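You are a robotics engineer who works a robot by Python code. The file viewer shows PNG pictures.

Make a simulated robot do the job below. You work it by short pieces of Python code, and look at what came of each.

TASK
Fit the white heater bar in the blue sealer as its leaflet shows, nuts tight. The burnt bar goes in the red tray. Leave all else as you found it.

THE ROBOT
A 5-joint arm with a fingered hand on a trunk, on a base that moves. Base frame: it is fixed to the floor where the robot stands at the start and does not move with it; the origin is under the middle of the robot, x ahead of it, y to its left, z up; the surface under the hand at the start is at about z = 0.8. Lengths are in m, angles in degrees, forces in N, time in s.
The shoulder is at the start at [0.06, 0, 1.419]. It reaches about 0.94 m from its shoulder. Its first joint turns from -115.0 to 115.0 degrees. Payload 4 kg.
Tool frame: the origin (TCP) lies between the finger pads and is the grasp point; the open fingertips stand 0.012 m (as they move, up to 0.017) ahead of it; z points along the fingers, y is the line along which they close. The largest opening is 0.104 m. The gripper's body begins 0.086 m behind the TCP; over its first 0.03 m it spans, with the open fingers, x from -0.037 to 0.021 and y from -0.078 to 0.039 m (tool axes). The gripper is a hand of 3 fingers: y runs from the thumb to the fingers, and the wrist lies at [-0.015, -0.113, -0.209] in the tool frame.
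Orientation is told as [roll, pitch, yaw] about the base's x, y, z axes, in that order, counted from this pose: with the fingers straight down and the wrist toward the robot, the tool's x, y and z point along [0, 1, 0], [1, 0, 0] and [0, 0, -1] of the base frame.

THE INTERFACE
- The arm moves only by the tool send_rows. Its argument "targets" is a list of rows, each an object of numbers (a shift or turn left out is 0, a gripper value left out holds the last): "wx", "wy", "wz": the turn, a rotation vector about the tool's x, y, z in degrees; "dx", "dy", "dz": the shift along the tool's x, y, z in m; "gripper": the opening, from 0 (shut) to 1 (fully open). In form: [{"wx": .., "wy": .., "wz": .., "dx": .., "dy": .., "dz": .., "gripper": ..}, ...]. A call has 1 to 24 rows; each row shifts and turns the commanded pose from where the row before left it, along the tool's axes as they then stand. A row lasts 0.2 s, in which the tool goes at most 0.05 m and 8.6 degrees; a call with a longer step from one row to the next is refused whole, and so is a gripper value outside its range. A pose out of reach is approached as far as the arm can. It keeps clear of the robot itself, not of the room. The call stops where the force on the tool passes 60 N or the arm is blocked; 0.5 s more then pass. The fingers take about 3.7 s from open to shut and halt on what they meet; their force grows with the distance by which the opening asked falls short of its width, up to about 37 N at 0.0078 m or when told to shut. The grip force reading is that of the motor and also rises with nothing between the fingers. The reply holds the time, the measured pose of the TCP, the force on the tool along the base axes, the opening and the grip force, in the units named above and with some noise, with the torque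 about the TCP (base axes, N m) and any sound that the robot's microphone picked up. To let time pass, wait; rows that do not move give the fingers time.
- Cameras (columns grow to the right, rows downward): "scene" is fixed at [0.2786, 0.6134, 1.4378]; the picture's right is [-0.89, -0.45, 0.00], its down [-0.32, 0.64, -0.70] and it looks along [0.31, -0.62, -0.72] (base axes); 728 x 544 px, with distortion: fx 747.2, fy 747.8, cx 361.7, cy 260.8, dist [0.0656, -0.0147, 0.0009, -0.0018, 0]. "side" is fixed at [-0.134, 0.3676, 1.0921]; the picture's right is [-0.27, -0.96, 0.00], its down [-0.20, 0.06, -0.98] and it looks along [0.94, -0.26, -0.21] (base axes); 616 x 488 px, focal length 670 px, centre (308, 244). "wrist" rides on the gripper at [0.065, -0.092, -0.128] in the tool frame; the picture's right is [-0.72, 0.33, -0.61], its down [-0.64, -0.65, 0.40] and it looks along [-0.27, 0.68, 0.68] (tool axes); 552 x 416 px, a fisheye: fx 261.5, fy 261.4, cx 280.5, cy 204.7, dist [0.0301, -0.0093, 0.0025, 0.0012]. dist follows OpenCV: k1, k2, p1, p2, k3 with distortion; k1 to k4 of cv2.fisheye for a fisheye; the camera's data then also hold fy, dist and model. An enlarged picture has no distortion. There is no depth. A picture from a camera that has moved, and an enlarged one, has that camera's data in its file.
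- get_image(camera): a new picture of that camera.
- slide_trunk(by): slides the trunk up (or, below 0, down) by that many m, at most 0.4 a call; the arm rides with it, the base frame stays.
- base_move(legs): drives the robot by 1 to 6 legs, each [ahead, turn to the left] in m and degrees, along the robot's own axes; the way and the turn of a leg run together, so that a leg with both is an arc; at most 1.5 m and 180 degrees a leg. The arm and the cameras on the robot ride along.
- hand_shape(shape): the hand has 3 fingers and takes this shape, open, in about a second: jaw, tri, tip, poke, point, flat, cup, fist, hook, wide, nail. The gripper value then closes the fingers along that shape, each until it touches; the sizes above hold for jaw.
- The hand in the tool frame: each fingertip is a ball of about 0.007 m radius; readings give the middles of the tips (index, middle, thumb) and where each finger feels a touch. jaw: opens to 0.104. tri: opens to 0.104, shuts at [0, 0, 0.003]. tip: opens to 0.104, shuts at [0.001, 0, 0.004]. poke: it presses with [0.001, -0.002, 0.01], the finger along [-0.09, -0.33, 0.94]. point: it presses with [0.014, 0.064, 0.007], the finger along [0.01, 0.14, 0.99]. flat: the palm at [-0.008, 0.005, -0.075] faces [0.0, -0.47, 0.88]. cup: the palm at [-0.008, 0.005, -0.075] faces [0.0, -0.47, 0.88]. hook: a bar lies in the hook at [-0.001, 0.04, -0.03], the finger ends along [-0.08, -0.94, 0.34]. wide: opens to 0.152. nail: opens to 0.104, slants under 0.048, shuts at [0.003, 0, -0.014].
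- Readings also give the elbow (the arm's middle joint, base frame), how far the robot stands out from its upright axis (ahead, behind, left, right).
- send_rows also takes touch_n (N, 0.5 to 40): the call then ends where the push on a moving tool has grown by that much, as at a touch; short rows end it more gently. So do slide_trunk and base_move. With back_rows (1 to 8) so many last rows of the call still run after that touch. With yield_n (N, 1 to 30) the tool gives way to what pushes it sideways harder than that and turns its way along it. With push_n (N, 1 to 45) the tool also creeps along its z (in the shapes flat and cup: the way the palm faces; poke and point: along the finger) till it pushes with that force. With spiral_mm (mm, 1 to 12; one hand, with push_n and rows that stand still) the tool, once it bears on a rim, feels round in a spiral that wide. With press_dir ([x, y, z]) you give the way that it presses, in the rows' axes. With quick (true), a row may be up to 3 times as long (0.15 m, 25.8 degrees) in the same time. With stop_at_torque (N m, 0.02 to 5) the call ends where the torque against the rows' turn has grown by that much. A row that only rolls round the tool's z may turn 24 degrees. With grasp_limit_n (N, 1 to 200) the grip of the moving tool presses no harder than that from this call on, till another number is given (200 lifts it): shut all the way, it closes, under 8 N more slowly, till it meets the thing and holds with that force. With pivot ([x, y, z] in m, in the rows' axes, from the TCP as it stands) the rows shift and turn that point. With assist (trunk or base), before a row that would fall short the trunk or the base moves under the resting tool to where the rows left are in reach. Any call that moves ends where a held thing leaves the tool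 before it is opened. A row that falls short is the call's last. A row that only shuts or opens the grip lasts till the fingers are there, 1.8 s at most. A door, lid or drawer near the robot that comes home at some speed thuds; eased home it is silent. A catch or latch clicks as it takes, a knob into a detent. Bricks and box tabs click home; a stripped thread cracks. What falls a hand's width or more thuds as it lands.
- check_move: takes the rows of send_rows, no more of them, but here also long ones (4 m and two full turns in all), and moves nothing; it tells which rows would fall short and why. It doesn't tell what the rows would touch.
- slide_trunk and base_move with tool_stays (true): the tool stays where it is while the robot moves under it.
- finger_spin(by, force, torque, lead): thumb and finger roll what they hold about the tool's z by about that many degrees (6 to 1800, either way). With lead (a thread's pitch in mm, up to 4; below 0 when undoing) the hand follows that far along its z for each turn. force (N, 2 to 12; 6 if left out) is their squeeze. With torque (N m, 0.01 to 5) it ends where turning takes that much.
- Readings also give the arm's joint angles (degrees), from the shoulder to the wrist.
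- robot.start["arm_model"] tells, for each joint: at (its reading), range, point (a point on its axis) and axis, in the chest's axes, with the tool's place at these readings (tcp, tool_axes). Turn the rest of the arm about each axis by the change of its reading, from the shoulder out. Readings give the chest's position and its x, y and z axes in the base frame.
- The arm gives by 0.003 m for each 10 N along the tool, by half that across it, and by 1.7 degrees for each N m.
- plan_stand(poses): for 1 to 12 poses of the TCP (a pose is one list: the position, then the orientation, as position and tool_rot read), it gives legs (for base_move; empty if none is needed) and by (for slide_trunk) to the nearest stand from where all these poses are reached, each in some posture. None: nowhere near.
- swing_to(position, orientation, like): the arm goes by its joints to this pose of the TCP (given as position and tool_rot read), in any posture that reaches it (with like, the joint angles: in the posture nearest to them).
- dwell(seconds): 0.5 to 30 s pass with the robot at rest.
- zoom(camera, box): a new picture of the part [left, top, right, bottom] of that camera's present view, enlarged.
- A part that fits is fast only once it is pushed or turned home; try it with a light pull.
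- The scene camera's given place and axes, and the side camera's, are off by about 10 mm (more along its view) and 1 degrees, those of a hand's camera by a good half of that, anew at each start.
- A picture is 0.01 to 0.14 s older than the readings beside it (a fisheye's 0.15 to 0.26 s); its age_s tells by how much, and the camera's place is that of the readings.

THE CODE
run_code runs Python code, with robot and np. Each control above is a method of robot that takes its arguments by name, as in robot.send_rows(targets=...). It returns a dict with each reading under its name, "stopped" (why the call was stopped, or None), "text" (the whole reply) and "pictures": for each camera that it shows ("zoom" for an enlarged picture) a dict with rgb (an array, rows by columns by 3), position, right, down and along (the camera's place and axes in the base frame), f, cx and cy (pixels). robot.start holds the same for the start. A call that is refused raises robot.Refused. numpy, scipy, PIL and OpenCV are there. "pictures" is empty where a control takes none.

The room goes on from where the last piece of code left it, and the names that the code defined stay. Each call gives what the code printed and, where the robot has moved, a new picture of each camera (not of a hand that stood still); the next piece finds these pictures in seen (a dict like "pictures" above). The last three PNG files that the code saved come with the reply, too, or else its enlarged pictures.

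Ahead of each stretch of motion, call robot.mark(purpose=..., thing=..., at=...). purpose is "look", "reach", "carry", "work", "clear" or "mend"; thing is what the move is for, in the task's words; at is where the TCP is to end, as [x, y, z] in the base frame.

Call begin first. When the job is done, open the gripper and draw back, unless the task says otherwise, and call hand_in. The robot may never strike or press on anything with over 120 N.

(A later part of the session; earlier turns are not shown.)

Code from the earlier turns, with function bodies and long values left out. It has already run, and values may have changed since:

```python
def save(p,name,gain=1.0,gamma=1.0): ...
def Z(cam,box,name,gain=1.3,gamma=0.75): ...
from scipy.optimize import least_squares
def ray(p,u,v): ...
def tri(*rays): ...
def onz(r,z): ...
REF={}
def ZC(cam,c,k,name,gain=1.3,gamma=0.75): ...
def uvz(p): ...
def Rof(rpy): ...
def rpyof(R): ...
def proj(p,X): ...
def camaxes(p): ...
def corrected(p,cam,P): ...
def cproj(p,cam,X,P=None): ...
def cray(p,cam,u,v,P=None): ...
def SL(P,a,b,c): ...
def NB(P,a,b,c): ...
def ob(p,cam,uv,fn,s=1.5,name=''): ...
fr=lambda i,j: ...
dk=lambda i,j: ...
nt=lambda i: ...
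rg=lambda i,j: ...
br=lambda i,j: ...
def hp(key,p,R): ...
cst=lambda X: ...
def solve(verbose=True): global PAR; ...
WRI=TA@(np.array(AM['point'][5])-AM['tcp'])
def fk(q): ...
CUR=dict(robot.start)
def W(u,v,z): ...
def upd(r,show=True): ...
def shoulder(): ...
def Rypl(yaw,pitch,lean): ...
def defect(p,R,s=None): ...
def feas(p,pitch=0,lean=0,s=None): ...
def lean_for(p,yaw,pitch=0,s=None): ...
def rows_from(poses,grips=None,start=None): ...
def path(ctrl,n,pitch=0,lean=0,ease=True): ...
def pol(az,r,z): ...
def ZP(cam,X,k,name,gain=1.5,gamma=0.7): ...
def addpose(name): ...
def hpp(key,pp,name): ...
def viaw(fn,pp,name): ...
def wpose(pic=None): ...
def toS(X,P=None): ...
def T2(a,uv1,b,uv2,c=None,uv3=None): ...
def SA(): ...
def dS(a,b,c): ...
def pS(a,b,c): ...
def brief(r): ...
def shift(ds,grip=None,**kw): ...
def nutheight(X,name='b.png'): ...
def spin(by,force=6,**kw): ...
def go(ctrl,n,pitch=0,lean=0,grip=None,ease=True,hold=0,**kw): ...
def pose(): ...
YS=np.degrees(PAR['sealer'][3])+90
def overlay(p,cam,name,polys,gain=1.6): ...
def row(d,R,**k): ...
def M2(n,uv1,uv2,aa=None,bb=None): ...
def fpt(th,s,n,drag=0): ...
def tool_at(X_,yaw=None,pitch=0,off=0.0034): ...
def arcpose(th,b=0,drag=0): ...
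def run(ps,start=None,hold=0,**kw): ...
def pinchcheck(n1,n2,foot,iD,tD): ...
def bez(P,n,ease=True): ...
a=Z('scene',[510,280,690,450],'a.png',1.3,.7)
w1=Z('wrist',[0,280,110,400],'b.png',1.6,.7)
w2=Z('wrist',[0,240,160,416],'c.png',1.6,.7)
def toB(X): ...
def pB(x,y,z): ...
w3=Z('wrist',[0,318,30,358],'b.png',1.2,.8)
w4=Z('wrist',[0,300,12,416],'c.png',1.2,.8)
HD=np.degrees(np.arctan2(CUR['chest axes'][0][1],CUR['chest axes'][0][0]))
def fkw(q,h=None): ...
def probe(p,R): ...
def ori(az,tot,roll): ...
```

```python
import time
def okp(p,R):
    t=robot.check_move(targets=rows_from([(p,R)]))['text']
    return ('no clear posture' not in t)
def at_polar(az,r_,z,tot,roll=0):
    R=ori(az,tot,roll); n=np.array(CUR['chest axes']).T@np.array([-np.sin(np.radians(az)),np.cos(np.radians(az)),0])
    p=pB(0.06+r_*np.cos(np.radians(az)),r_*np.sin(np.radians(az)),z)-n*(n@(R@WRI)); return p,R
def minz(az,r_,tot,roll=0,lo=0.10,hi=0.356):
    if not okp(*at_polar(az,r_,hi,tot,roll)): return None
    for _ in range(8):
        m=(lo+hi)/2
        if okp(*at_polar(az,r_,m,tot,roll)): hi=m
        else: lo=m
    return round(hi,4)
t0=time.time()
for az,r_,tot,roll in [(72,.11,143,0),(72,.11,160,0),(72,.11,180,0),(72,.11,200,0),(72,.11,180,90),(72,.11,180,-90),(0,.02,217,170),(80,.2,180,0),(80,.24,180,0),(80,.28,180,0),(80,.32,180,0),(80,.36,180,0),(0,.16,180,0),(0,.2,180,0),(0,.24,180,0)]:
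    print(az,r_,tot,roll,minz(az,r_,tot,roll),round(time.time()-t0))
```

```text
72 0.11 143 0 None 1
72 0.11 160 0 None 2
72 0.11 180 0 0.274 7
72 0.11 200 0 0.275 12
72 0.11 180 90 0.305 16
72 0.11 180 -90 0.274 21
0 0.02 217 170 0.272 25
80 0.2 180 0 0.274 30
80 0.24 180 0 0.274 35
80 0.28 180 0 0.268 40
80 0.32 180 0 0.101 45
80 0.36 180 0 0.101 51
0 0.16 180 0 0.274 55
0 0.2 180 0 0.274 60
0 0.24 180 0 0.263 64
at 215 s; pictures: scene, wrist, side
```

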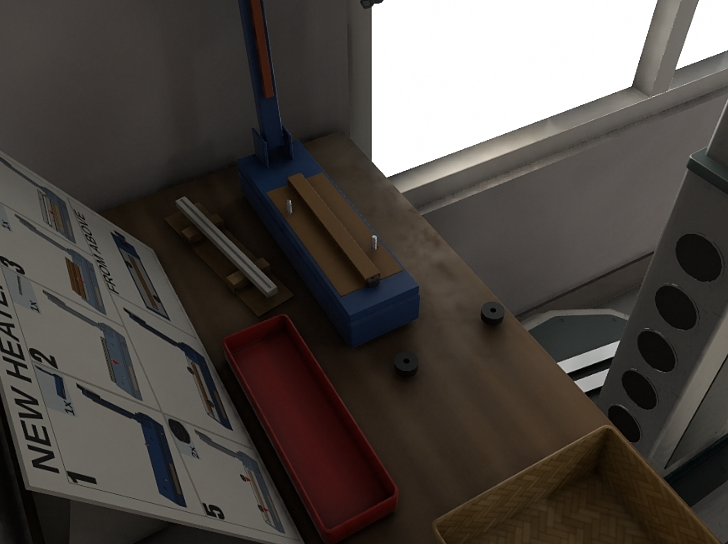

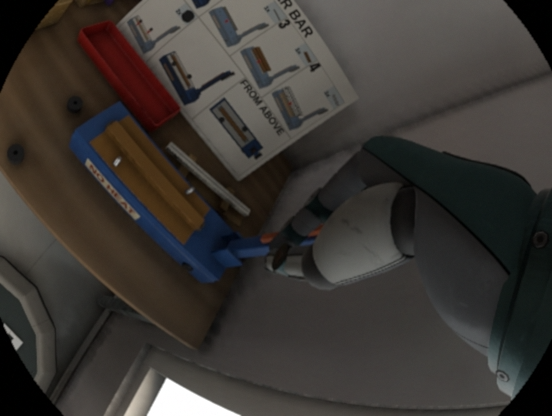

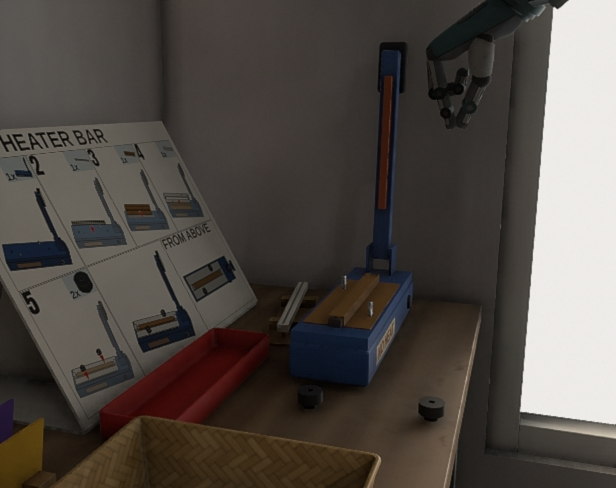

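```python
tC=pS(-2,-0.3,13.6); LC=lean_for(tC,YS)
robot.mark(purpose='reach',thing='brown cover',at=tC.tolist())
upd(robot.hand_shape(shape='jaw'),False)
go([pS(20,-40,130),pS(-2,-0.3,80),pS(-2,-0.3,18)],14,lean=LC,grip=0.28,grasp_limit_n=7)
X=pS(0,0,12)
a=ZP('scene',X,6,'a.png',1.6); b=ZP('side',X,6,'b.png',2)
```

```text
time_s: 220.1
position: [0.5917, 0.1006, 0.8741]
tool_rot: [-3.9, 0.2, 56.7]
contact_force: [0.4, -0.7, -0.1]
torque: [0.01, 0.0, -0.04]
opening: 0.03
grasp_force: 0.1
shape: jaw
fingertips: [[0.0066, 0.021, 0.0037], [-0.0113, 0.022, 0.0039], [0.0, -0.0224, 0.0032]]
joint angles: [-81.9, 80.5, 0.0, 96.6, 0.0, -34.1, -6.5]
TCP in sealer mm [-3.6474 -0.9941 17.3574] rpy [-3.9538  0.1939 56.7493] uvz [0.4387 0.4094 0.876 ]
at 220 s; pictures: scene, wrist, side, a.png, b.png
```

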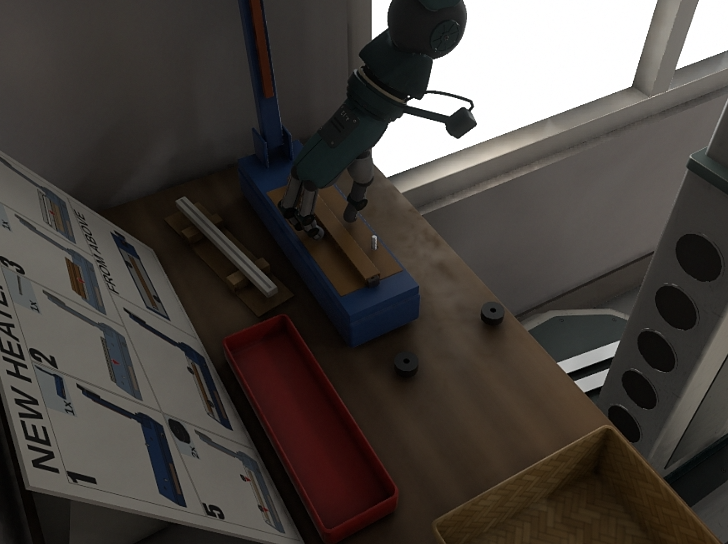

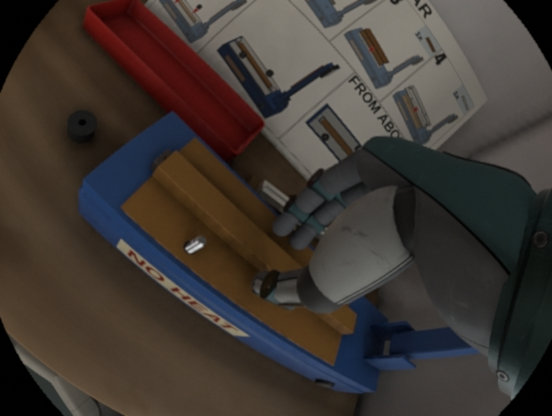

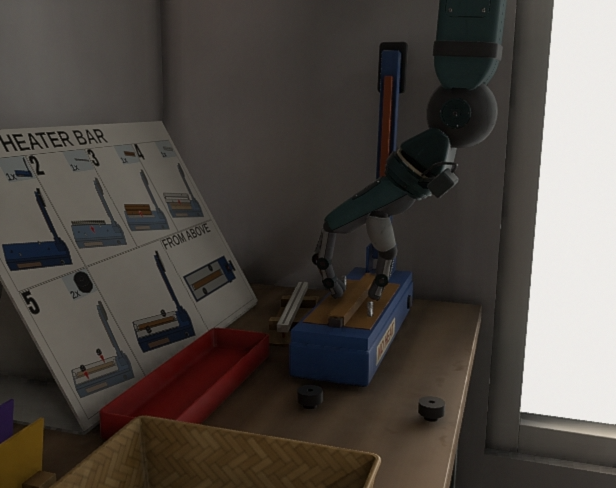

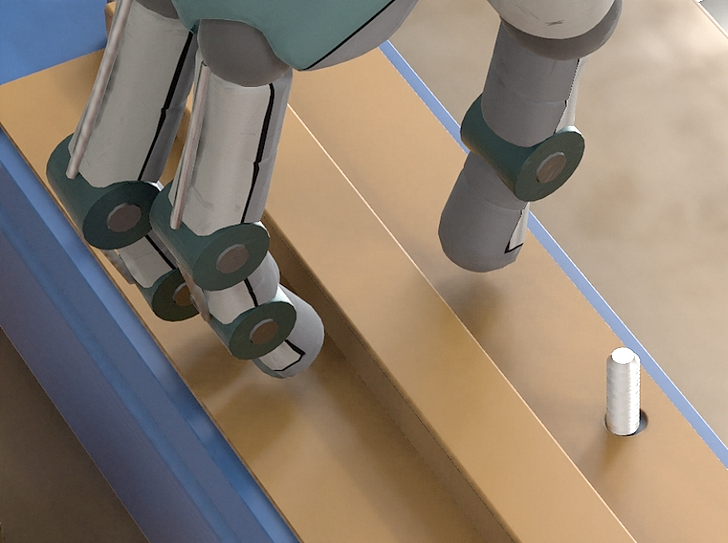

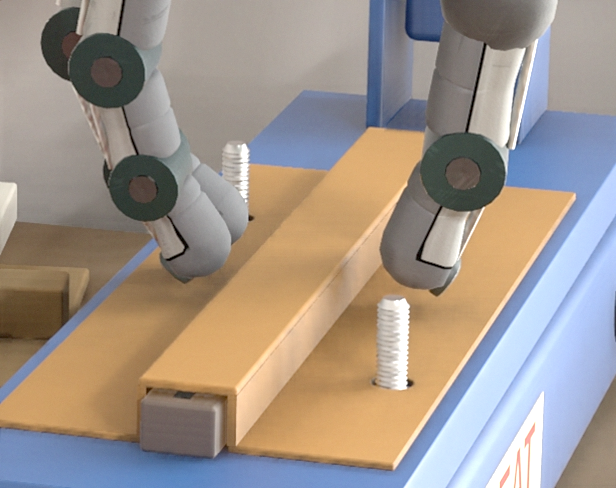

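```python
ii=M2('index',(289,335),(197,242)); tt=M2('thumb',(479,231),(417,252))
d=np.array([0.8,-0.3-((ii[1]-6.3)+(tt[1]+7.0))/2,10.2-tt[2]]); print(d)
p,R=pose()
brief(robot.send_rows(targets=[row(dS(*d),R),{'gripper':0.0},{}],grasp_limit_n=7))
GC=(pose(),dict(CUR)); b=ZP('side',X,6,'c.png',2)
robot.mark(purpose='carry',thing='brown cover',at=pS(-10,-100.5,-44.5).tolist())
shift([dS(0,0,2),dS(0,0,3),dS(0,0,4),dS(0,0,5),dS(0,0,5),dS(0,0,4)])
a=ZP('scene',X,3.5,'a.png',1.6); b=ZP('side',pS(0,0,22),5,'b.png',2); COVup=(a,b,pose())
```

```text
index [-10.35  20.49  13.5 ] [0.0, 0.0]
thumb [ -3.54 -23.01  13.9 ] [0.3, 0.3]
[ 0.8     0.6078 -3.6999]
time_s: 221.6
position: [0.5917, 0.0994, 0.8718]
tool_rot: [-3.9, 0.1, 56.7]
contact_force: [0.0, 0.9, -0.3]
mean force: [-0.1, -0.18, 0.38]
torque: [-0.01, -0.01, 0.01]
opening: 0.0153
grasp_force: 6.6
shape: jaw
fingertips: [[0.0057, 0.0141, 0.0042], [-0.0112, 0.0139, 0.0044], [0.0008, -0.0151, 0.0028]]
touch: [[0.0054, 0.0092, 0.0041], [-0.0108, 0.0084, 0.0046], [0.0001, -0.009, 0.0025]]
joint angles: [-81.9, 81.0, 0.0, 95.9, 0.0, -34.1, -6.5]
TCP in sealer mm [-3.3702  0.3972 14.3   ] rpy [-3.9204  0.0661 56.7718] uvz [0.4389 0.4108 0.8729]
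time_s: 223.3
position: [0.593, 0.0999, 0.8955]
tool_rot: [-3.9, 0.2, 56.9]
contact_force: [-0.3, -0.4, -1.1]
torque: [0.0, 0.04, 0.0]
opening: 0.0151
grasp_force: 7.0
shape: jaw
fingertips: [[0.0057, 0.0141, 0.0042], [-0.0112, 0.0139, 0.0044], [0.0008, -0.0151, 0.0028]]
touch: [[0.007, 0.0087, 0.0049], [-0.011, 0.0091, 0.0041], [-0.0001, -0.0093, 0.003]]
joint angles: [-81.9, 77.2, 0.0, 99.5, 0.0, -33.8, -6.6]
TCP in sealer mm [-2.846   0.5396 37.131 ] rpy [-3.9502  0.1171 56.8493] uvz [0.4395 0.4109 0.8957]
at 223 s; pictures: scene, wrist, side, c.png, a.png, b.png
```

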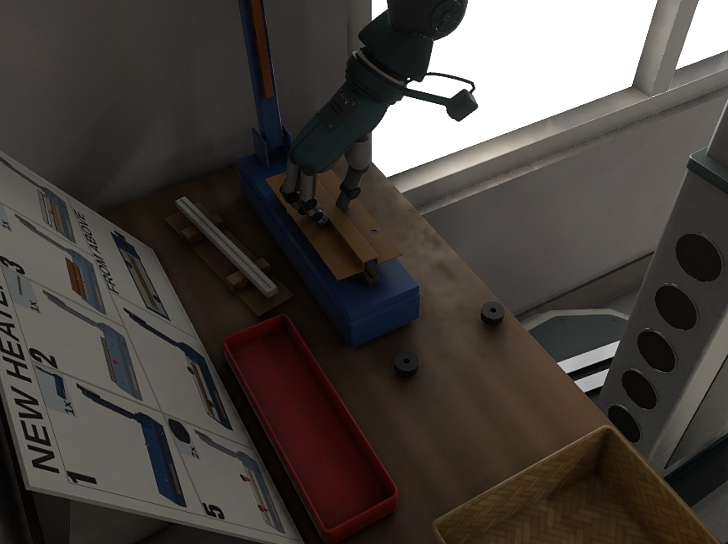

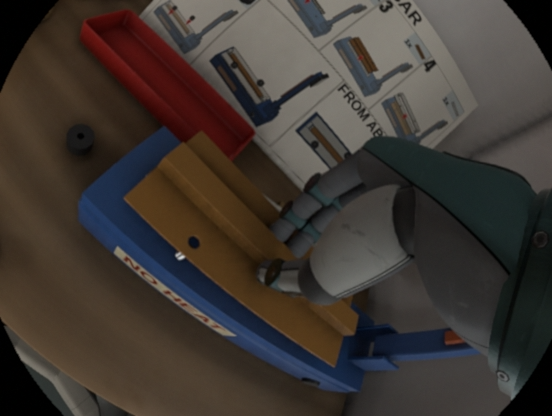

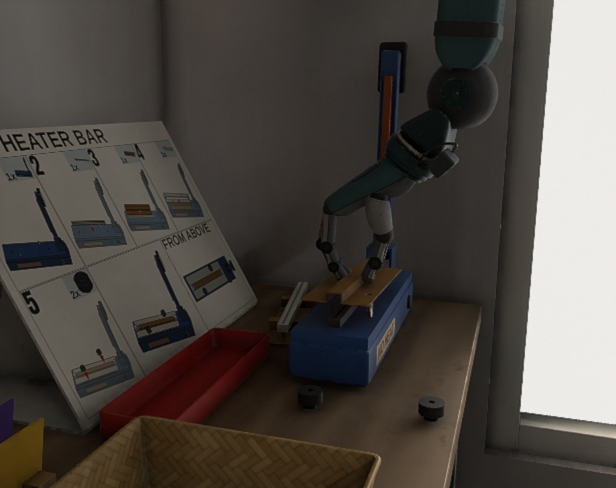

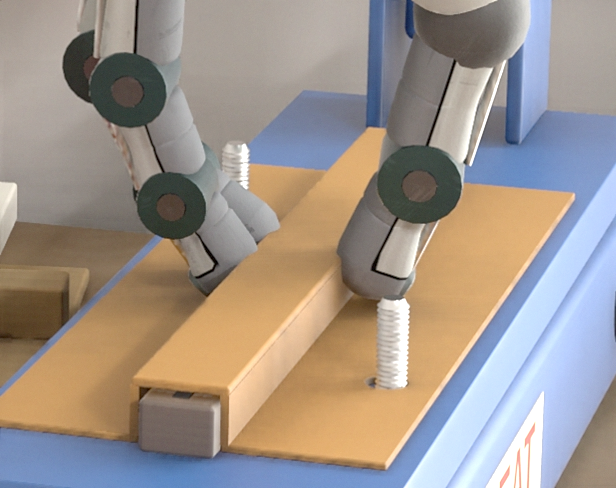

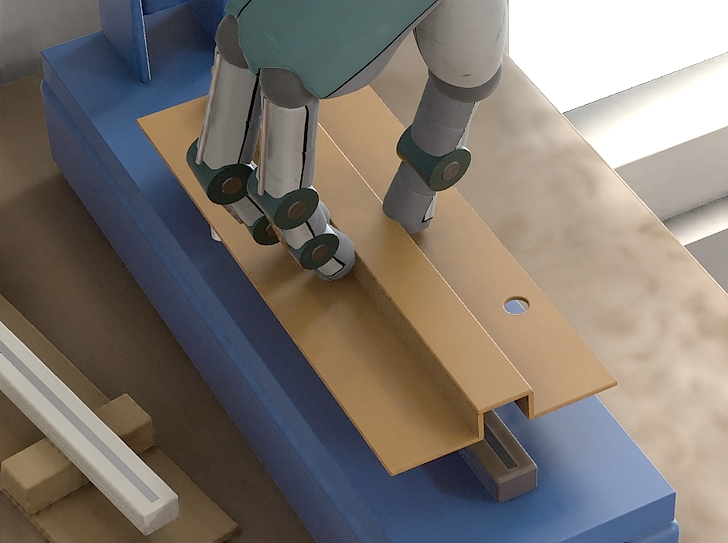

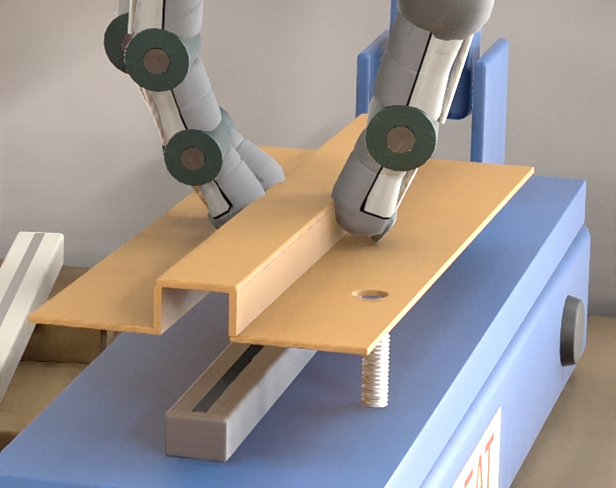

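```python
def way(pts,pitch=0,lean=0):
    l0,p0_,_=rpyof(pose()[1]); n=len(pts)
    return [(q,feas(q,p0_+(pitch-p0_)*(i+1)/n,l0+(lean-l0)*(i+1)/n)) for i,q in enumerate(pts)]
pts=[(-3,-4,41),(-4,-16,44),(-5,-34,45),(-6.5,-55,45),(-8,-76,43),(-9,-92,35),(-10,-99,19),(-10,-100.5,0),(-10,-100.5,-18),(-10,-100.5,-32),(-10,-100.5,-39)]
run(way([pS(*x) for x in pts],0.1,-3.95))
shift([[0,0,-0.002]]*5,touch_n=2)
X2=pose()[0]
a=ZP('scene',X2,3,'a.png',1.6); b=ZP('side',X2,4,'b.png',2)
```

```text
time_s: 225.8
position: [0.5328, 0.0214, 0.8188]
tool_rot: [-3.9, 0.1, 56.4]
contact_force: [0.6, -0.2, -0.7]
torque: [0.03, 0.01, 0.02]
opening: 0.0142
grasp_force: 7.1
shape: jaw
fingertips: [[0.0067, 0.0145, 0.0031], [-0.0112, 0.0139, 0.0044], [0.0008, -0.0151, 0.0028]]
touch: [[0.007, 0.0083, 0.0032], [-0.0109, 0.0084, 0.0045], [0.0002, -0.0098, 0.0032]]
joint angles: [-81.6, 89.7, 0.0, 103.2, 0.0, -49.9, -6.4]
TCP in sealer mm [ -9.9691 -98.9725 -38.3977] rpy [-3.8933  0.0914 56.3993] uvz [0.4325 0.3114 0.8202]
time_s: 227.2
position: [0.5328, 0.0206, 0.8145]
tool_rot: [-3.9, 0.1, 56.4]
contact_force: [-0.7, 0.5, -0.8]
torque: [-0.03, -0.01, 0.01]
opening: 0.0142
grasp_force: 7.1
shape: jaw
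fingertips: [[0.0067, 0.0145, 0.0031], [-0.0112, 0.0139, 0.0044], [0.0008, -0.0151, 0.0028]]
touch: [[0.0073, 0.009, 0.0031], [-0.0118, 0.0069, 0.0034], [-0.0005, -0.0096, 0.0038]]
joint angles: [-81.6, 90.5, 0.0, 102.4, 0.0, -49.9, -6.4]
stopped in row 4: the force on the tool changed by as much as was asked; the commanded pose now lies on the row's line, as far along as the tool got
TCP in sealer mm [ -10.0088 -100.5983  -44.1376] rpy [-3.852   0.134  56.3821] uvz [0.4325 0.3098 0.8145]
at 227 s; pictures: scene, wrist, side, a.png, b.png
```

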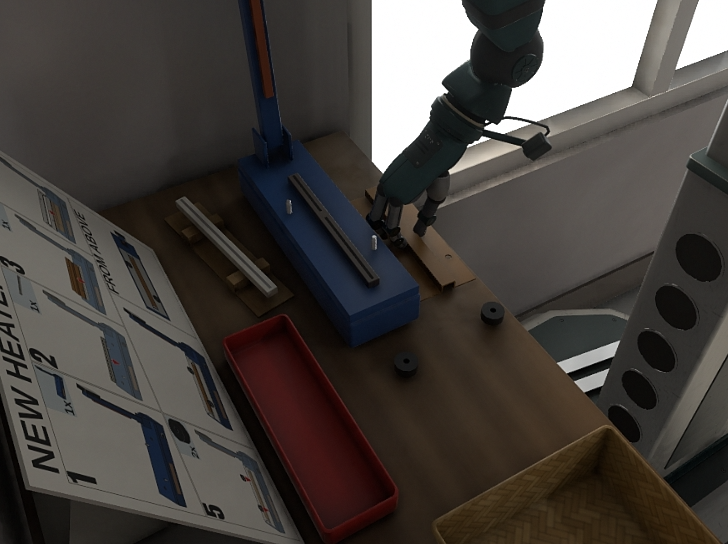

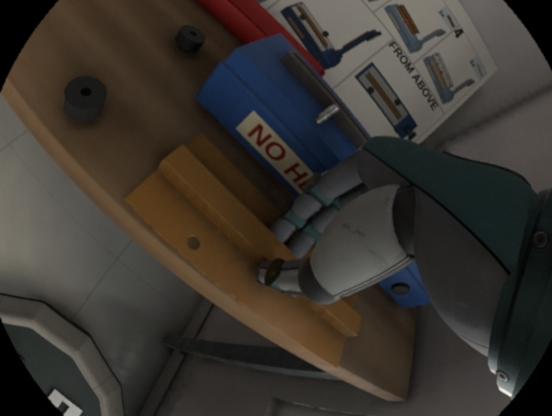

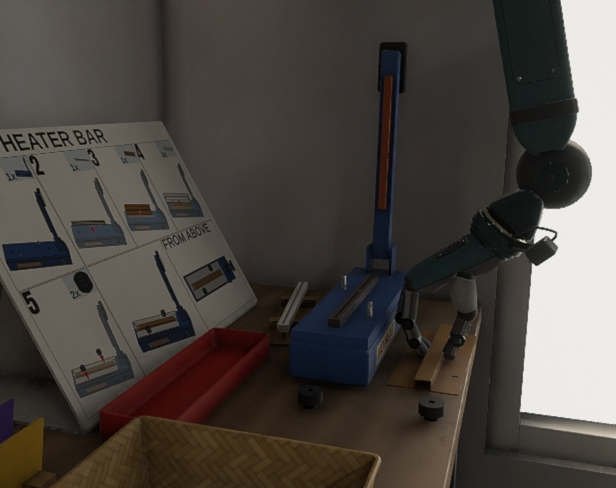

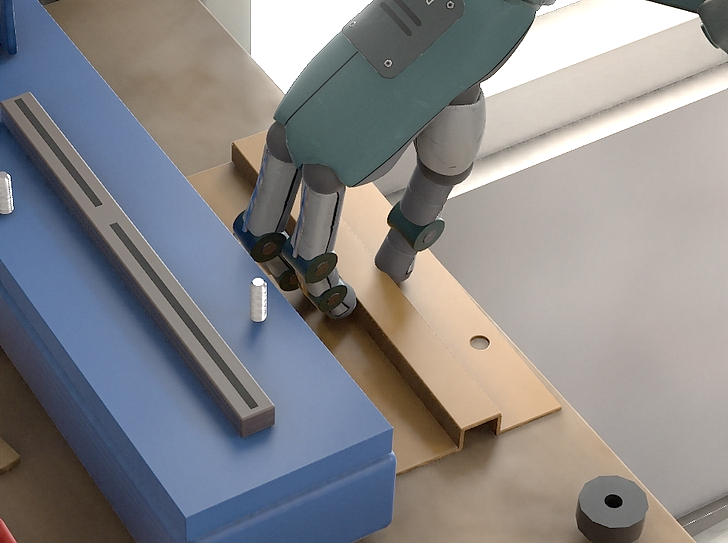

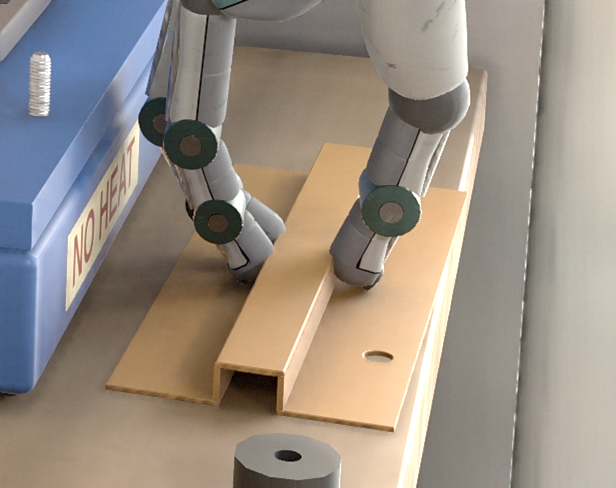

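```python
REF['barN_s']=ZP('scene',pS(-85,0,10),6,'a.png',1.8)
REF['barF_s']=ZP('scene',pS(85,0,10),6,'b.png',1.8)
REF['bar_d']=ZP('side',pS(-10,0,12),6,'c.png',2)
```

```text
at 227 s; pictures: a.png, b.png, c.png
```

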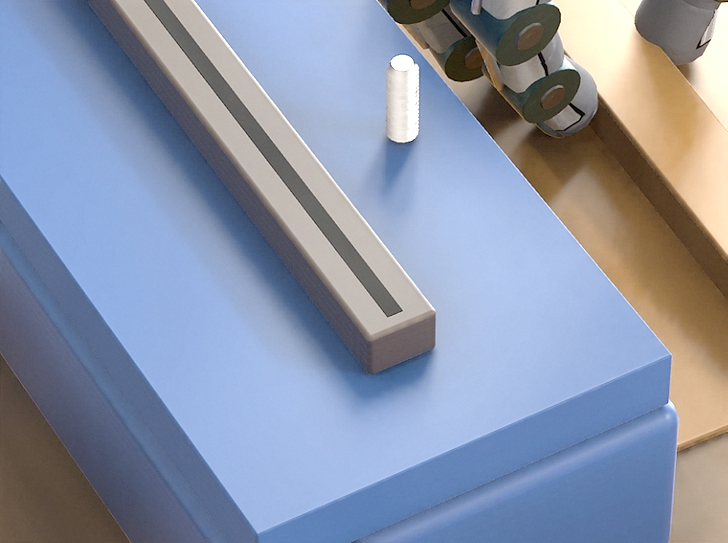

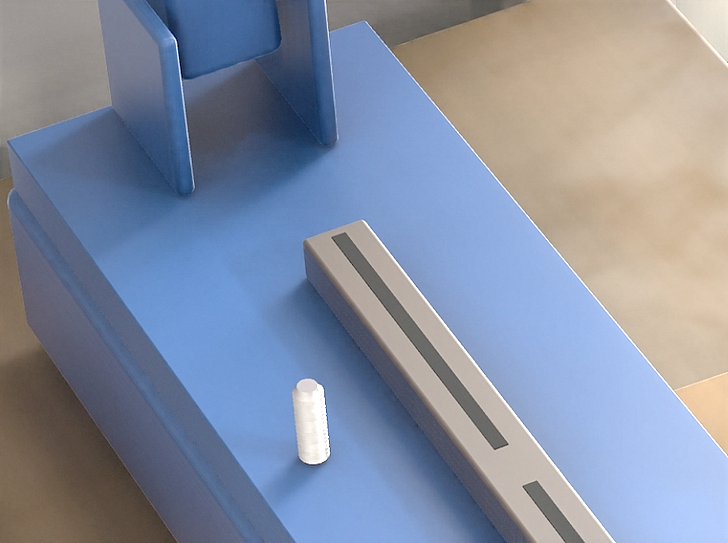

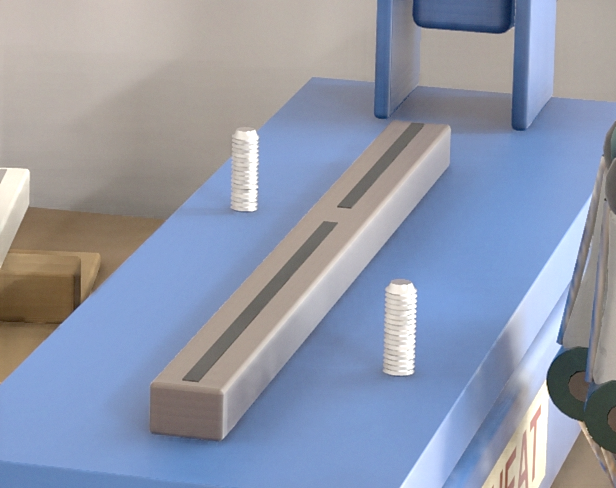

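```python
sA,sB,sD=REF['barN_s'],REF['barF_s'],REF['bar_d']
WN=M2('wire near',(395,313.5),(190.5,380),sA,sD); WF=M2('wire far',(338.5,234.5),(418,123.5),sB,sD)
M2('top+',(369,337),(150,384),sA,sD); M2('top-',(436,311),(225,391),sA,sD); M2('bot+',(371,374),(151,432),sA,sD); M2('bot-',(435,347),(223,440),sA,sD)
STA=M2('studA',(402,63),(401,283),sA,sD); STB=M2('studB',(306,386),(245,129),sB,sD)
robot.mark(purpose='clear',thing='brown cover',at=pS(-10,-100,10).tolist())
upd(robot.send_rows(targets=[{'gripper':0.26}]),False)
tC=pS(-2,0,12.8); LC=lean_for(tC,YS)
robot.mark(purpose='reach',thing='burnt bar',at=tC.tolist())
pts=[(-10,-100.5,-37),(-10,-100.5,-20),(-10,-99,2),(-9,-90,24),(-7,-68,39),(-5,-42,44),(-3,-19,42),(-2,-5,36),(-2,0,26),(-2,0,19),(-2,0,16)]
run(way([pS(*x) for x in pts],0,LC))
X=pS(0,0,10)
a=ZP('scene',X,6,'a.png',1.6); b=ZP('side',X,6,'b.png',2)
```

```text
wire near [-96.93   0.53  10.46] [0.0, 0.0]
wire far [96.75 -0.31 10.46] [0.1, 0.1]
top+ [-99.32   7.23   9.92] [0.2, 0.2]
top- [-99.32  -6.44   9.79] [0.2, 0.2]
bot+ [-99.69   6.98   0.82] [0.0, 0.0]
bot- [-99.37  -6.27   0.56] [0.2, 0.2]
studA [-49.71 -27.89  17.96] [0.1, 0.1]
studB [49.94 28.23 18.29] [0.0, 0.0]
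time_s: 230.9
position: [0.594, 0.0989, 0.8754]
tool_rot: [-3.7, 0.1, 56.3]
contact_force: [-0.7, 0.6, 0.8]
torque: [0.02, 0.0, -0.03]
opening: 0.0286
grasp_force: 0.0
shape: jaw
fingertips: [[0.0055, 0.0197, 0.0043], [-0.0113, 0.0211, 0.0037], [-0.0001, -0.0222, 0.0031]]
joint angles: [-81.6, 80.7, 0.0, 96.4, 0.0, -34.1, -6.4]
TCP in sealer mm [-0.9936 -0.912  16.3704] rpy [-3.8036  0.0958 56.3704] uvz [0.4413 0.4095 0.875 ]
at 231 s; pictures: scene, wrist, side, a.png, b.png
```

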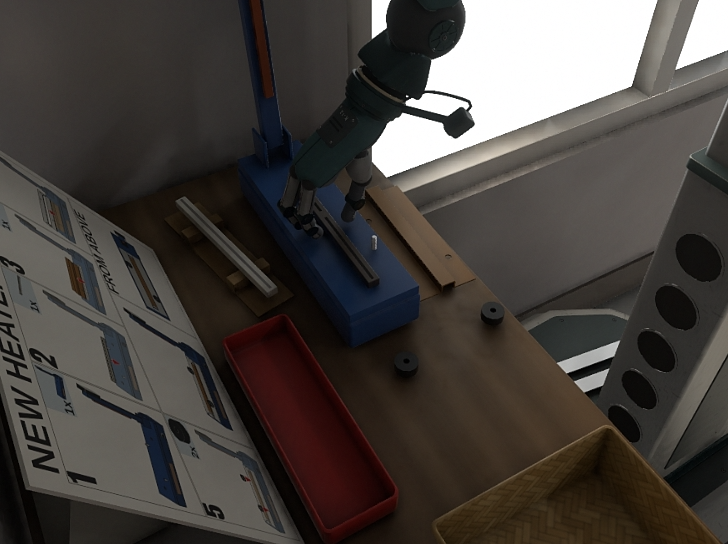

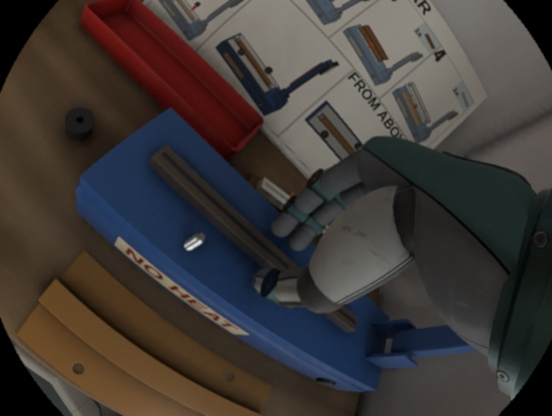

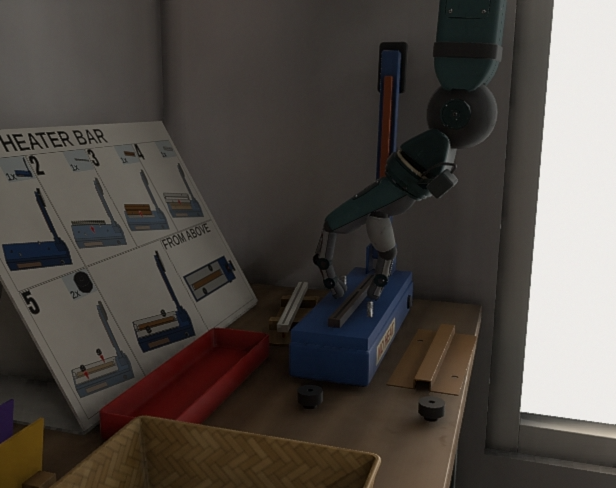

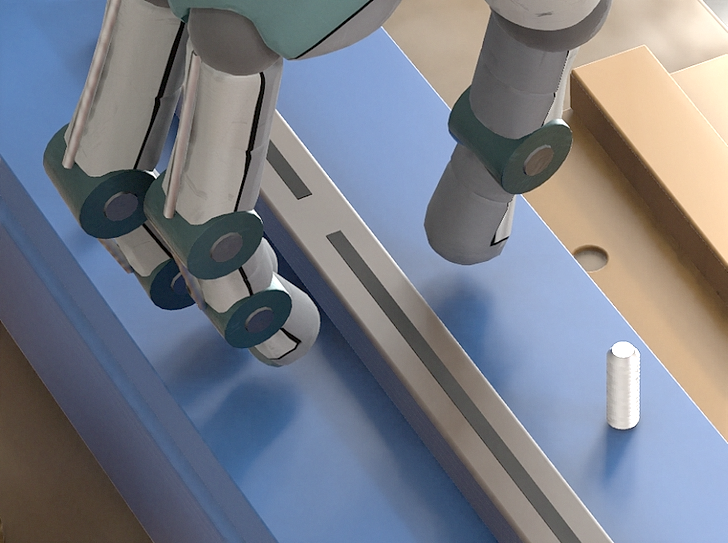

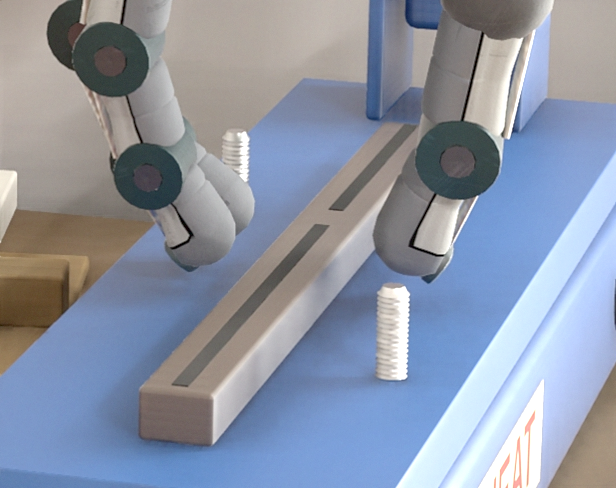

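```python
ii=M2('index',(285,324),(202,231)); tt=M2('thumb',(465,224),(411,239))
d=np.array([-0.8,0.1-((ii[1]-6.3)+(tt[1]+7.0))/2-0.4,8.0-tt[2]]); print(d)
p,R=pose()
brief(robot.send_rows(targets=[row(dS(*d),R),{'gripper':0.0},{}],grasp_limit_n=7.9))
GBar=(pose(),dict(CUR)); b=ZP('side',X,6,'c.png',2)
robot.mark(purpose='work',thing='burnt bar',at=pS(-2,0,27).tolist())
shift([dS(0,0,1),dS(0,0,1.5),dS(0,0,2),dS(0,0,2.5),[0,0,0],[0,0,0],[0,0,0]],grasp_limit_n=12)
a=ZP('scene',X,3.5,'a.png',1.6); b=ZP('side',X,6,'b.png',2)
```

```text
index [-7.9  20.12 12.64] [0.0, 0.0]
thumb [ -1.24 -21.27  13.25] [0.2, 0.2]
[-0.8    -0.0754 -5.2484]
time_s: 232.7
position: [0.5934, 0.0989, 0.8692]
tool_rot: [-3.7, 0.0, 56.5]
contact_force: [1.3, 0.6, 3.1]
mean force: [0.1, 1.02, 3.84]
torque: [0.01, 0.0, 0.01]
opening: 0.0103
grasp_force: 7.8
shape: jaw
fingertips: [[0.0062, 0.0109, 0.0036], [-0.0117, 0.0104, 0.0047], [-0.0002, -0.0145, 0.0033]]
touch: [[0.0072, 0.0078, 0.0061], [-0.011, 0.0069, 0.0039], [0.0011, -0.0085, 0.0044]]
joint angles: [-81.7, 81.5, 0.0, 95.6, 0.0, -34.4, -6.3]
TCP in sealer mm [-1.9772  0.0886 11.8389] rpy [-3.771  -0.0859 56.459 ] uvz [0.4403 0.4105 0.8704]
time_s: 234.2
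position: [0.5937, 0.1011, 0.8759]
tool_rot: [-3.9, 0.1, 56.4]
contact_force: [1.3, -1.6, -1.0]
mean force: [1.13, -0.86, -1.07]
torque: [0.01, 0.03, 0.03]
opening: 0.0086
grasp_force: 12.0
shape: jaw
fingertips: [[0.0045, 0.0099, 0.0042], [-0.0117, 0.0104, 0.0047], [-0.0006, -0.0133, 0.0029]]
touch: [[0.0051, 0.0058, 0.0046], [-0.0113, 0.0062, 0.0038], [-0.0004, -0.0075, 0.0026]]
joint angles: [-81.8, 80.5, 0.0, 96.5, 0.0, -34.1, -6.3]
TCP in sealer mm [-2.8602  0.7622 17.538 ] rpy [-3.8089  0.0793 56.4188] uvz [0.4394 0.4111 0.8761]
at 234 s; pictures: scene, wrist, side, c.png, a.png, b.png
```

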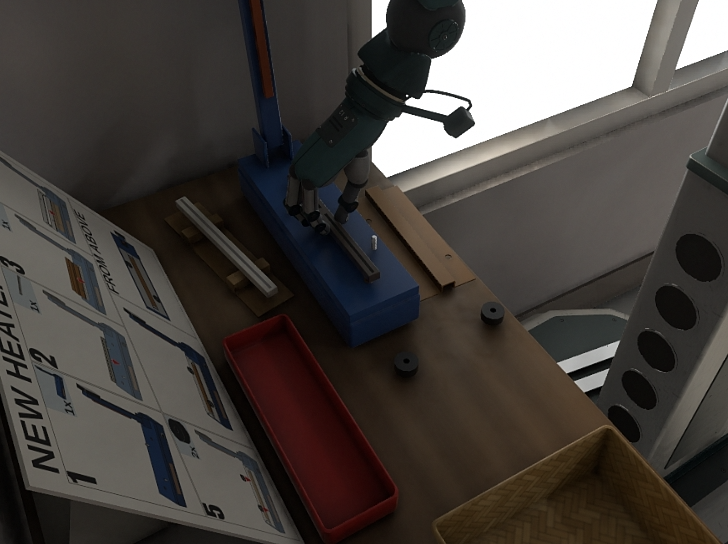

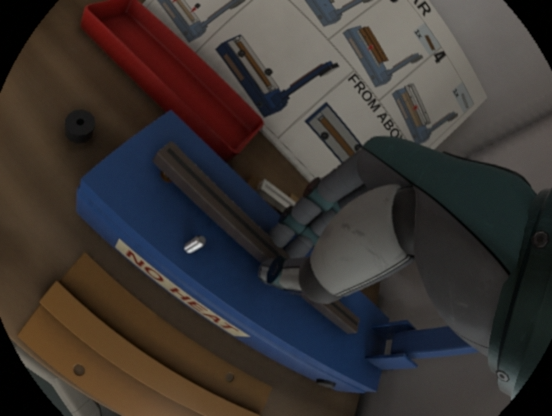

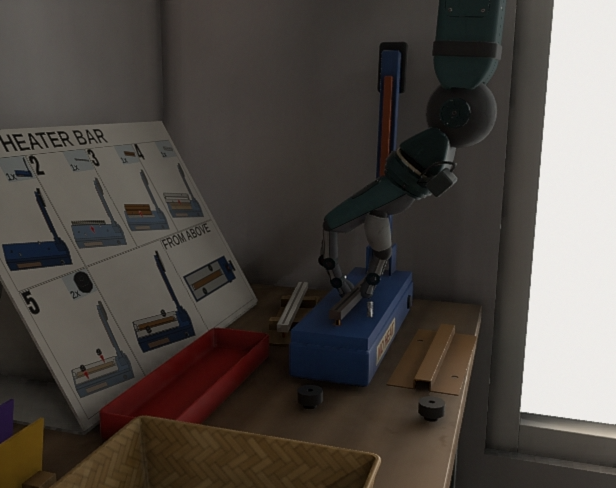

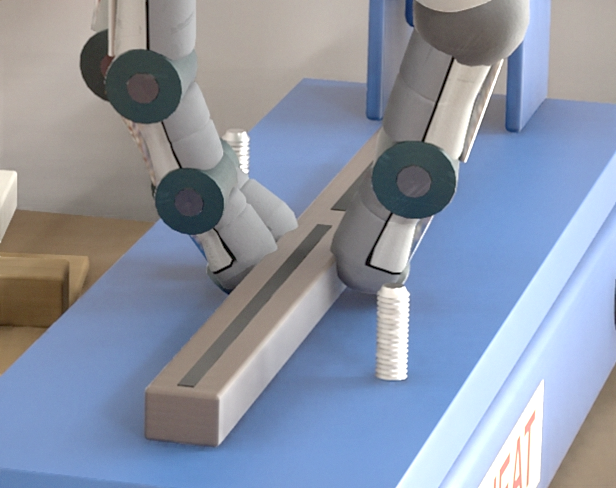

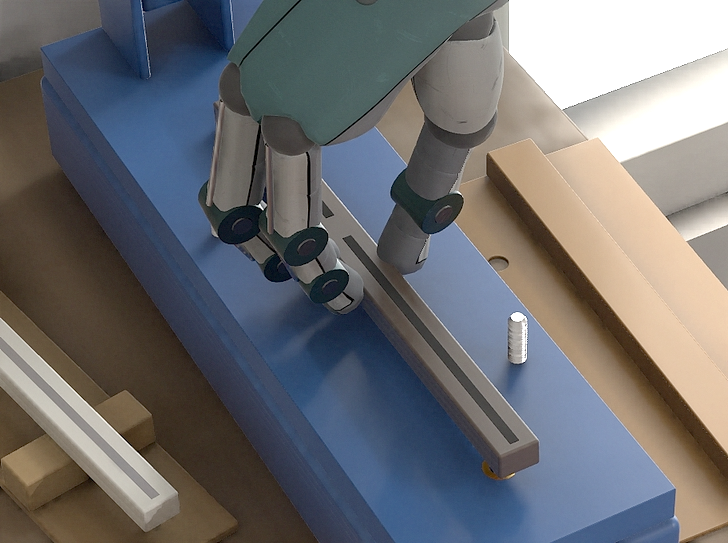

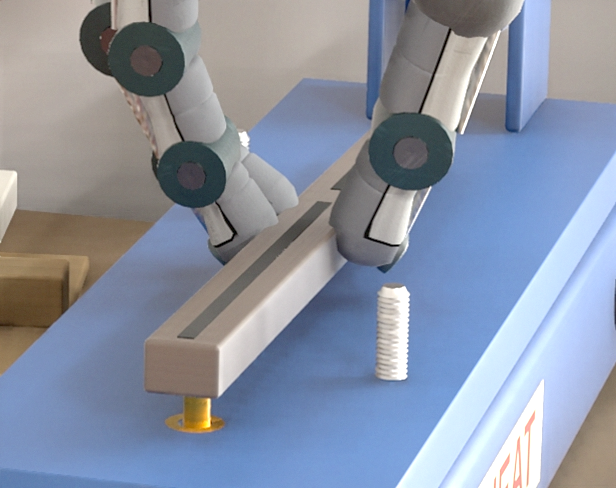

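```python
shift([dS(0.7,0,2.5),dS(0.2,0,3.5),dS(0,0,4),dS(0,0,5),dS(0,0,7),dS(0,0,8),dS(0,0,5)])
a=ZP('scene',pS(0,0,25),3,'a.png',1.6); b=ZP('side',pS(0,0,25),5,'b.png',2); c=ZP('scene',W(0.26,0.53,0.82),2,'c.png',1.8)
```

```text
time_s: 236.0
position: [0.5947, 0.0987, 0.9099]
tool_rot: [-3.8, 0.1, 56.3]
contact_force: [0.5, -0.4, -1.3]
torque: [-0.02, -0.03, 0.0]
opening: 0.0086
grasp_force: 12.3
shape: jaw
fingertips: [[0.0057, 0.0109, 0.0037], [-0.0117, 0.0104, 0.0047], [-0.0006, -0.0133, 0.0029]]
touch: [[0.0049, 0.0061, 0.0042], [-0.0109, 0.0057, 0.0039], [0.0, -0.0079, 0.0033]]
joint angles: [-81.5, 74.7, 0.0, 101.7, 0.0, -33.5, -6.4]
TCP in sealer mm [-0.279   0.2199 52.4445] rpy [-3.8614  0.0918 56.3499] uvz [0.442  0.4106 0.911 ]
at 236 s; pictures: scene, wrist, side, a.png, b.png, c.png
```

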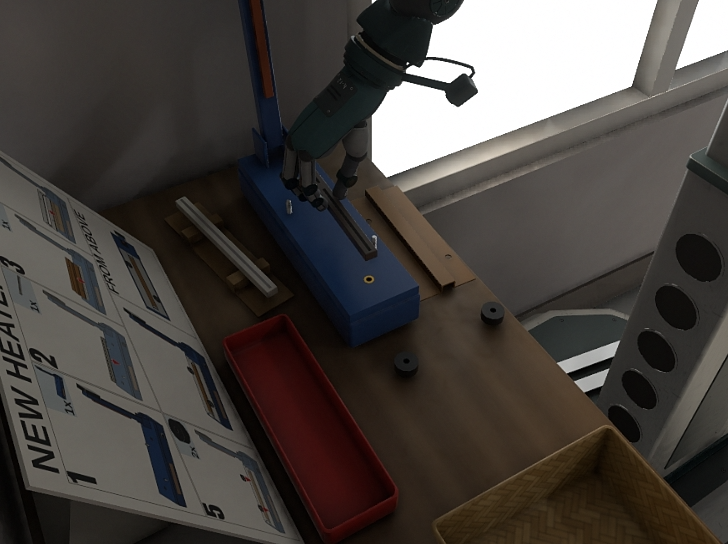

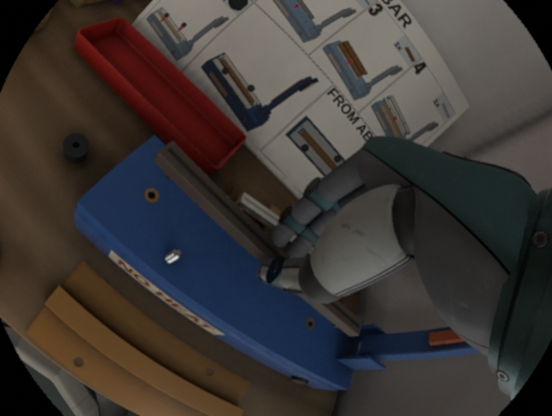

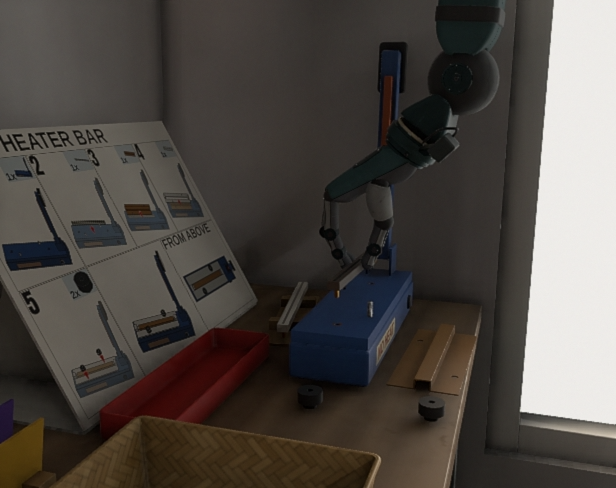

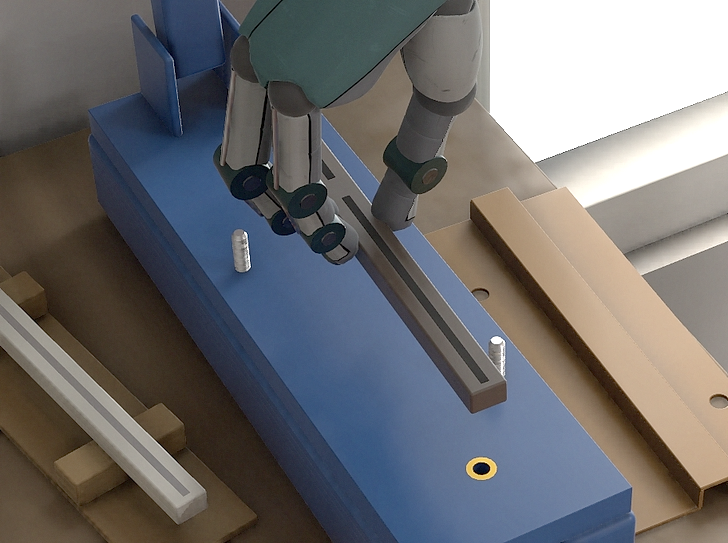

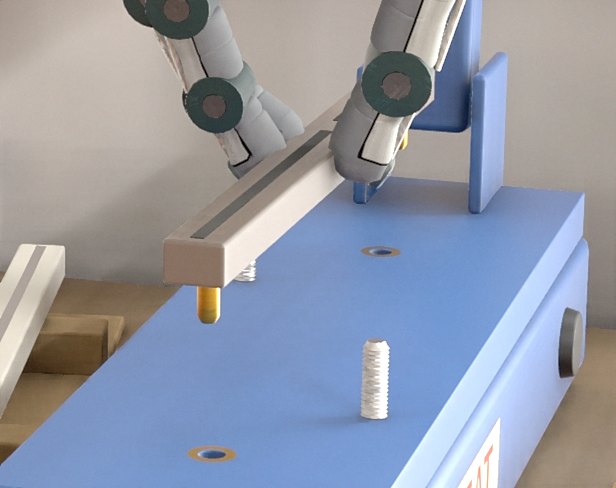

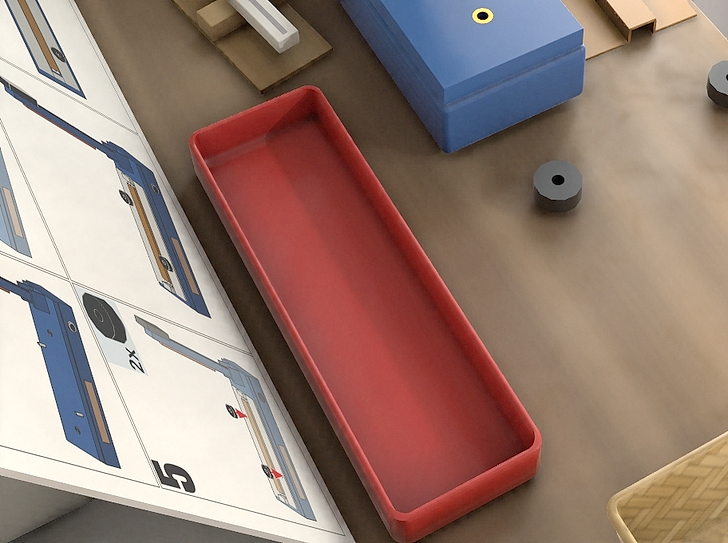

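```python
SKN=M2('socket near',(482,468),(212,454)); SKF=toS(onz(cray(b,'side',380.5,251.5),pS(0,0,SKN[2])[2])); print(SKF)
wn=M2('wire near',(484,381),(197,238)); wb=M2('break',(346,196),(326,130)); ax=(wb-wn)/np.linalg.norm(wb-wn); print(ax)
for uv in [(194,135),(315,86),(541,440),(400,520)]: print(uvz(onz(cray(c,'scene',*uv),0.831)))
d=ZP('side',W(0.28,0.53,0.82),3,'b.png',2)
p,R=pose(); barT=[R.T@(pS(*(wn+ax*s-[0,0,5]))-p) for s in (-3,197)]; print(barT)
for u_,v_ in ((0.268,0.529),):
  for l in (-4,-3,-2,-1,0):
    q=W(u_,v_,0.83); R2=feas(q,0,l); print(l,rpyof(R2),[uvz(q+R2@t) for t in barT])
```

```text
socket near [-87.95  -0.11   0.59] [0.1, 0.1]
[87.4427  0.1283  0.59  ]
wire near [-94.2    2.47  50.86] [0.0, 0.0]
break [13.75 -0.88 50.77] [0.2, 0.2]
[ 0.9995 -0.0311 -0.0009]
[0.3779 0.5682 0.831 ]
[0.377  0.4998 0.831 ]
[0.1452 0.4993 0.831 ]
[0.1434 0.5695 0.831 ]
[array([0.0972, 0.0019, 0.    ]), array([-0.1023, -0.0034,  0.0137])]
-4 [-4.      0.     73.2716] [array([0.1747, 0.5029, 0.8232]), array([0.3676, 0.5555, 0.8235])]
-3 [-3.      0.     71.8615] [array([0.1739, 0.5052, 0.8249]), array([0.3681, 0.553 , 0.8217])]
-2 [-2.      0.     70.4464] [array([0.1733, 0.5075, 0.8266]), array([0.3685, 0.5504, 0.8199])]
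-1 [-1.      0.     69.0285] [array([0.1728, 0.5098, 0.8283]), array([0.3688, 0.5479, 0.8181])]
0 [ 0.      0.     67.6098] [array([0.1723, 0.5122, 0.83  ]), array([0.3691, 0.5454, 0.8163])]
at 236 s; pictures: b.png
```

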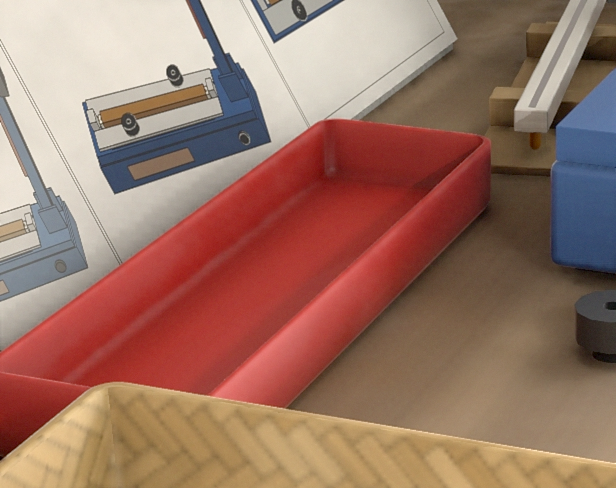

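```python
q=W(0.260,0.5315,0.838)
robot.mark(purpose='carry',thing='burnt bar',at=W(0.260,0.5315,0.826).tolist())
ctrl=[W(0.38,0.47,0.925),W(0.25,0.54,0.935),W(0.26,0.5315,0.91),q]
for x,R2 in path(ctrl,12): print(uvz(x),uvz(x+R2@barT[1]))
go(ctrl,12,grasp_limit_n=8)
X2=pose()[0]
a=ZP('scene',X2,2,'a.png',1.8); b=ZP('side',X2,3,'b.png',2)
```

```text
[0.4334 0.4185 0.9129] [0.5365 0.4163 0.9058]
[0.4197 0.4301 0.9153] [0.5227 0.43   0.9078]
[0.4015 0.4442 0.9181] [0.5044 0.4469 0.91  ]
[0.3796 0.4599 0.9205] [0.4824 0.4657 0.9118]
[0.3552 0.4763 0.9223] [0.4576 0.4854 0.9128]
[0.3292 0.4929 0.9225] [0.4312 0.5051 0.9123]
[0.3029 0.5087 0.9198] [0.4044 0.5239 0.9088]
[0.2785 0.5225 0.9109] [0.3796 0.5402 0.8992]
[0.2634 0.5303 0.8908] [0.3642 0.5492 0.8784]
[0.2601 0.5317 0.8679] [0.3608 0.5502 0.855 ]
[0.2599 0.5316 0.8498] [0.3608 0.5495 0.8364]
[0.26   0.5315 0.838 ] [0.3609 0.549  0.8243]
time_s: 238.9
position: [0.5093, 0.3008, 0.8399]
tool_rot: [-0.1, -0.1, 68.5]
contact_force: [-0.8, -0.7, -0.1]
torque: [0.03, 0.0, 0.01]
opening: 0.0085
grasp_force: 8.0
shape: jaw
fingertips: [[0.006, 0.0108, 0.0048], [-0.0114, 0.0095, 0.0046], [0.0013, -0.0145, 0.0036]]
touch: [[0.0064, 0.0068, 0.0043], [-0.0116, 0.0046, 0.0037], [0.0013, -0.0074, 0.003]]
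joint angles: [-98.7, 96.3, 0.0, 55.8, 0.0, -9.2, -0.2]
TCP in sealer mm [-182.9547  121.2467  -18.4652] rpy [-0.1027 -0.1165 68.5334] uvz [0.2591 0.5313 0.8401]
at 239 s; pictures: scene, wrist, side, a.png, b.png
```

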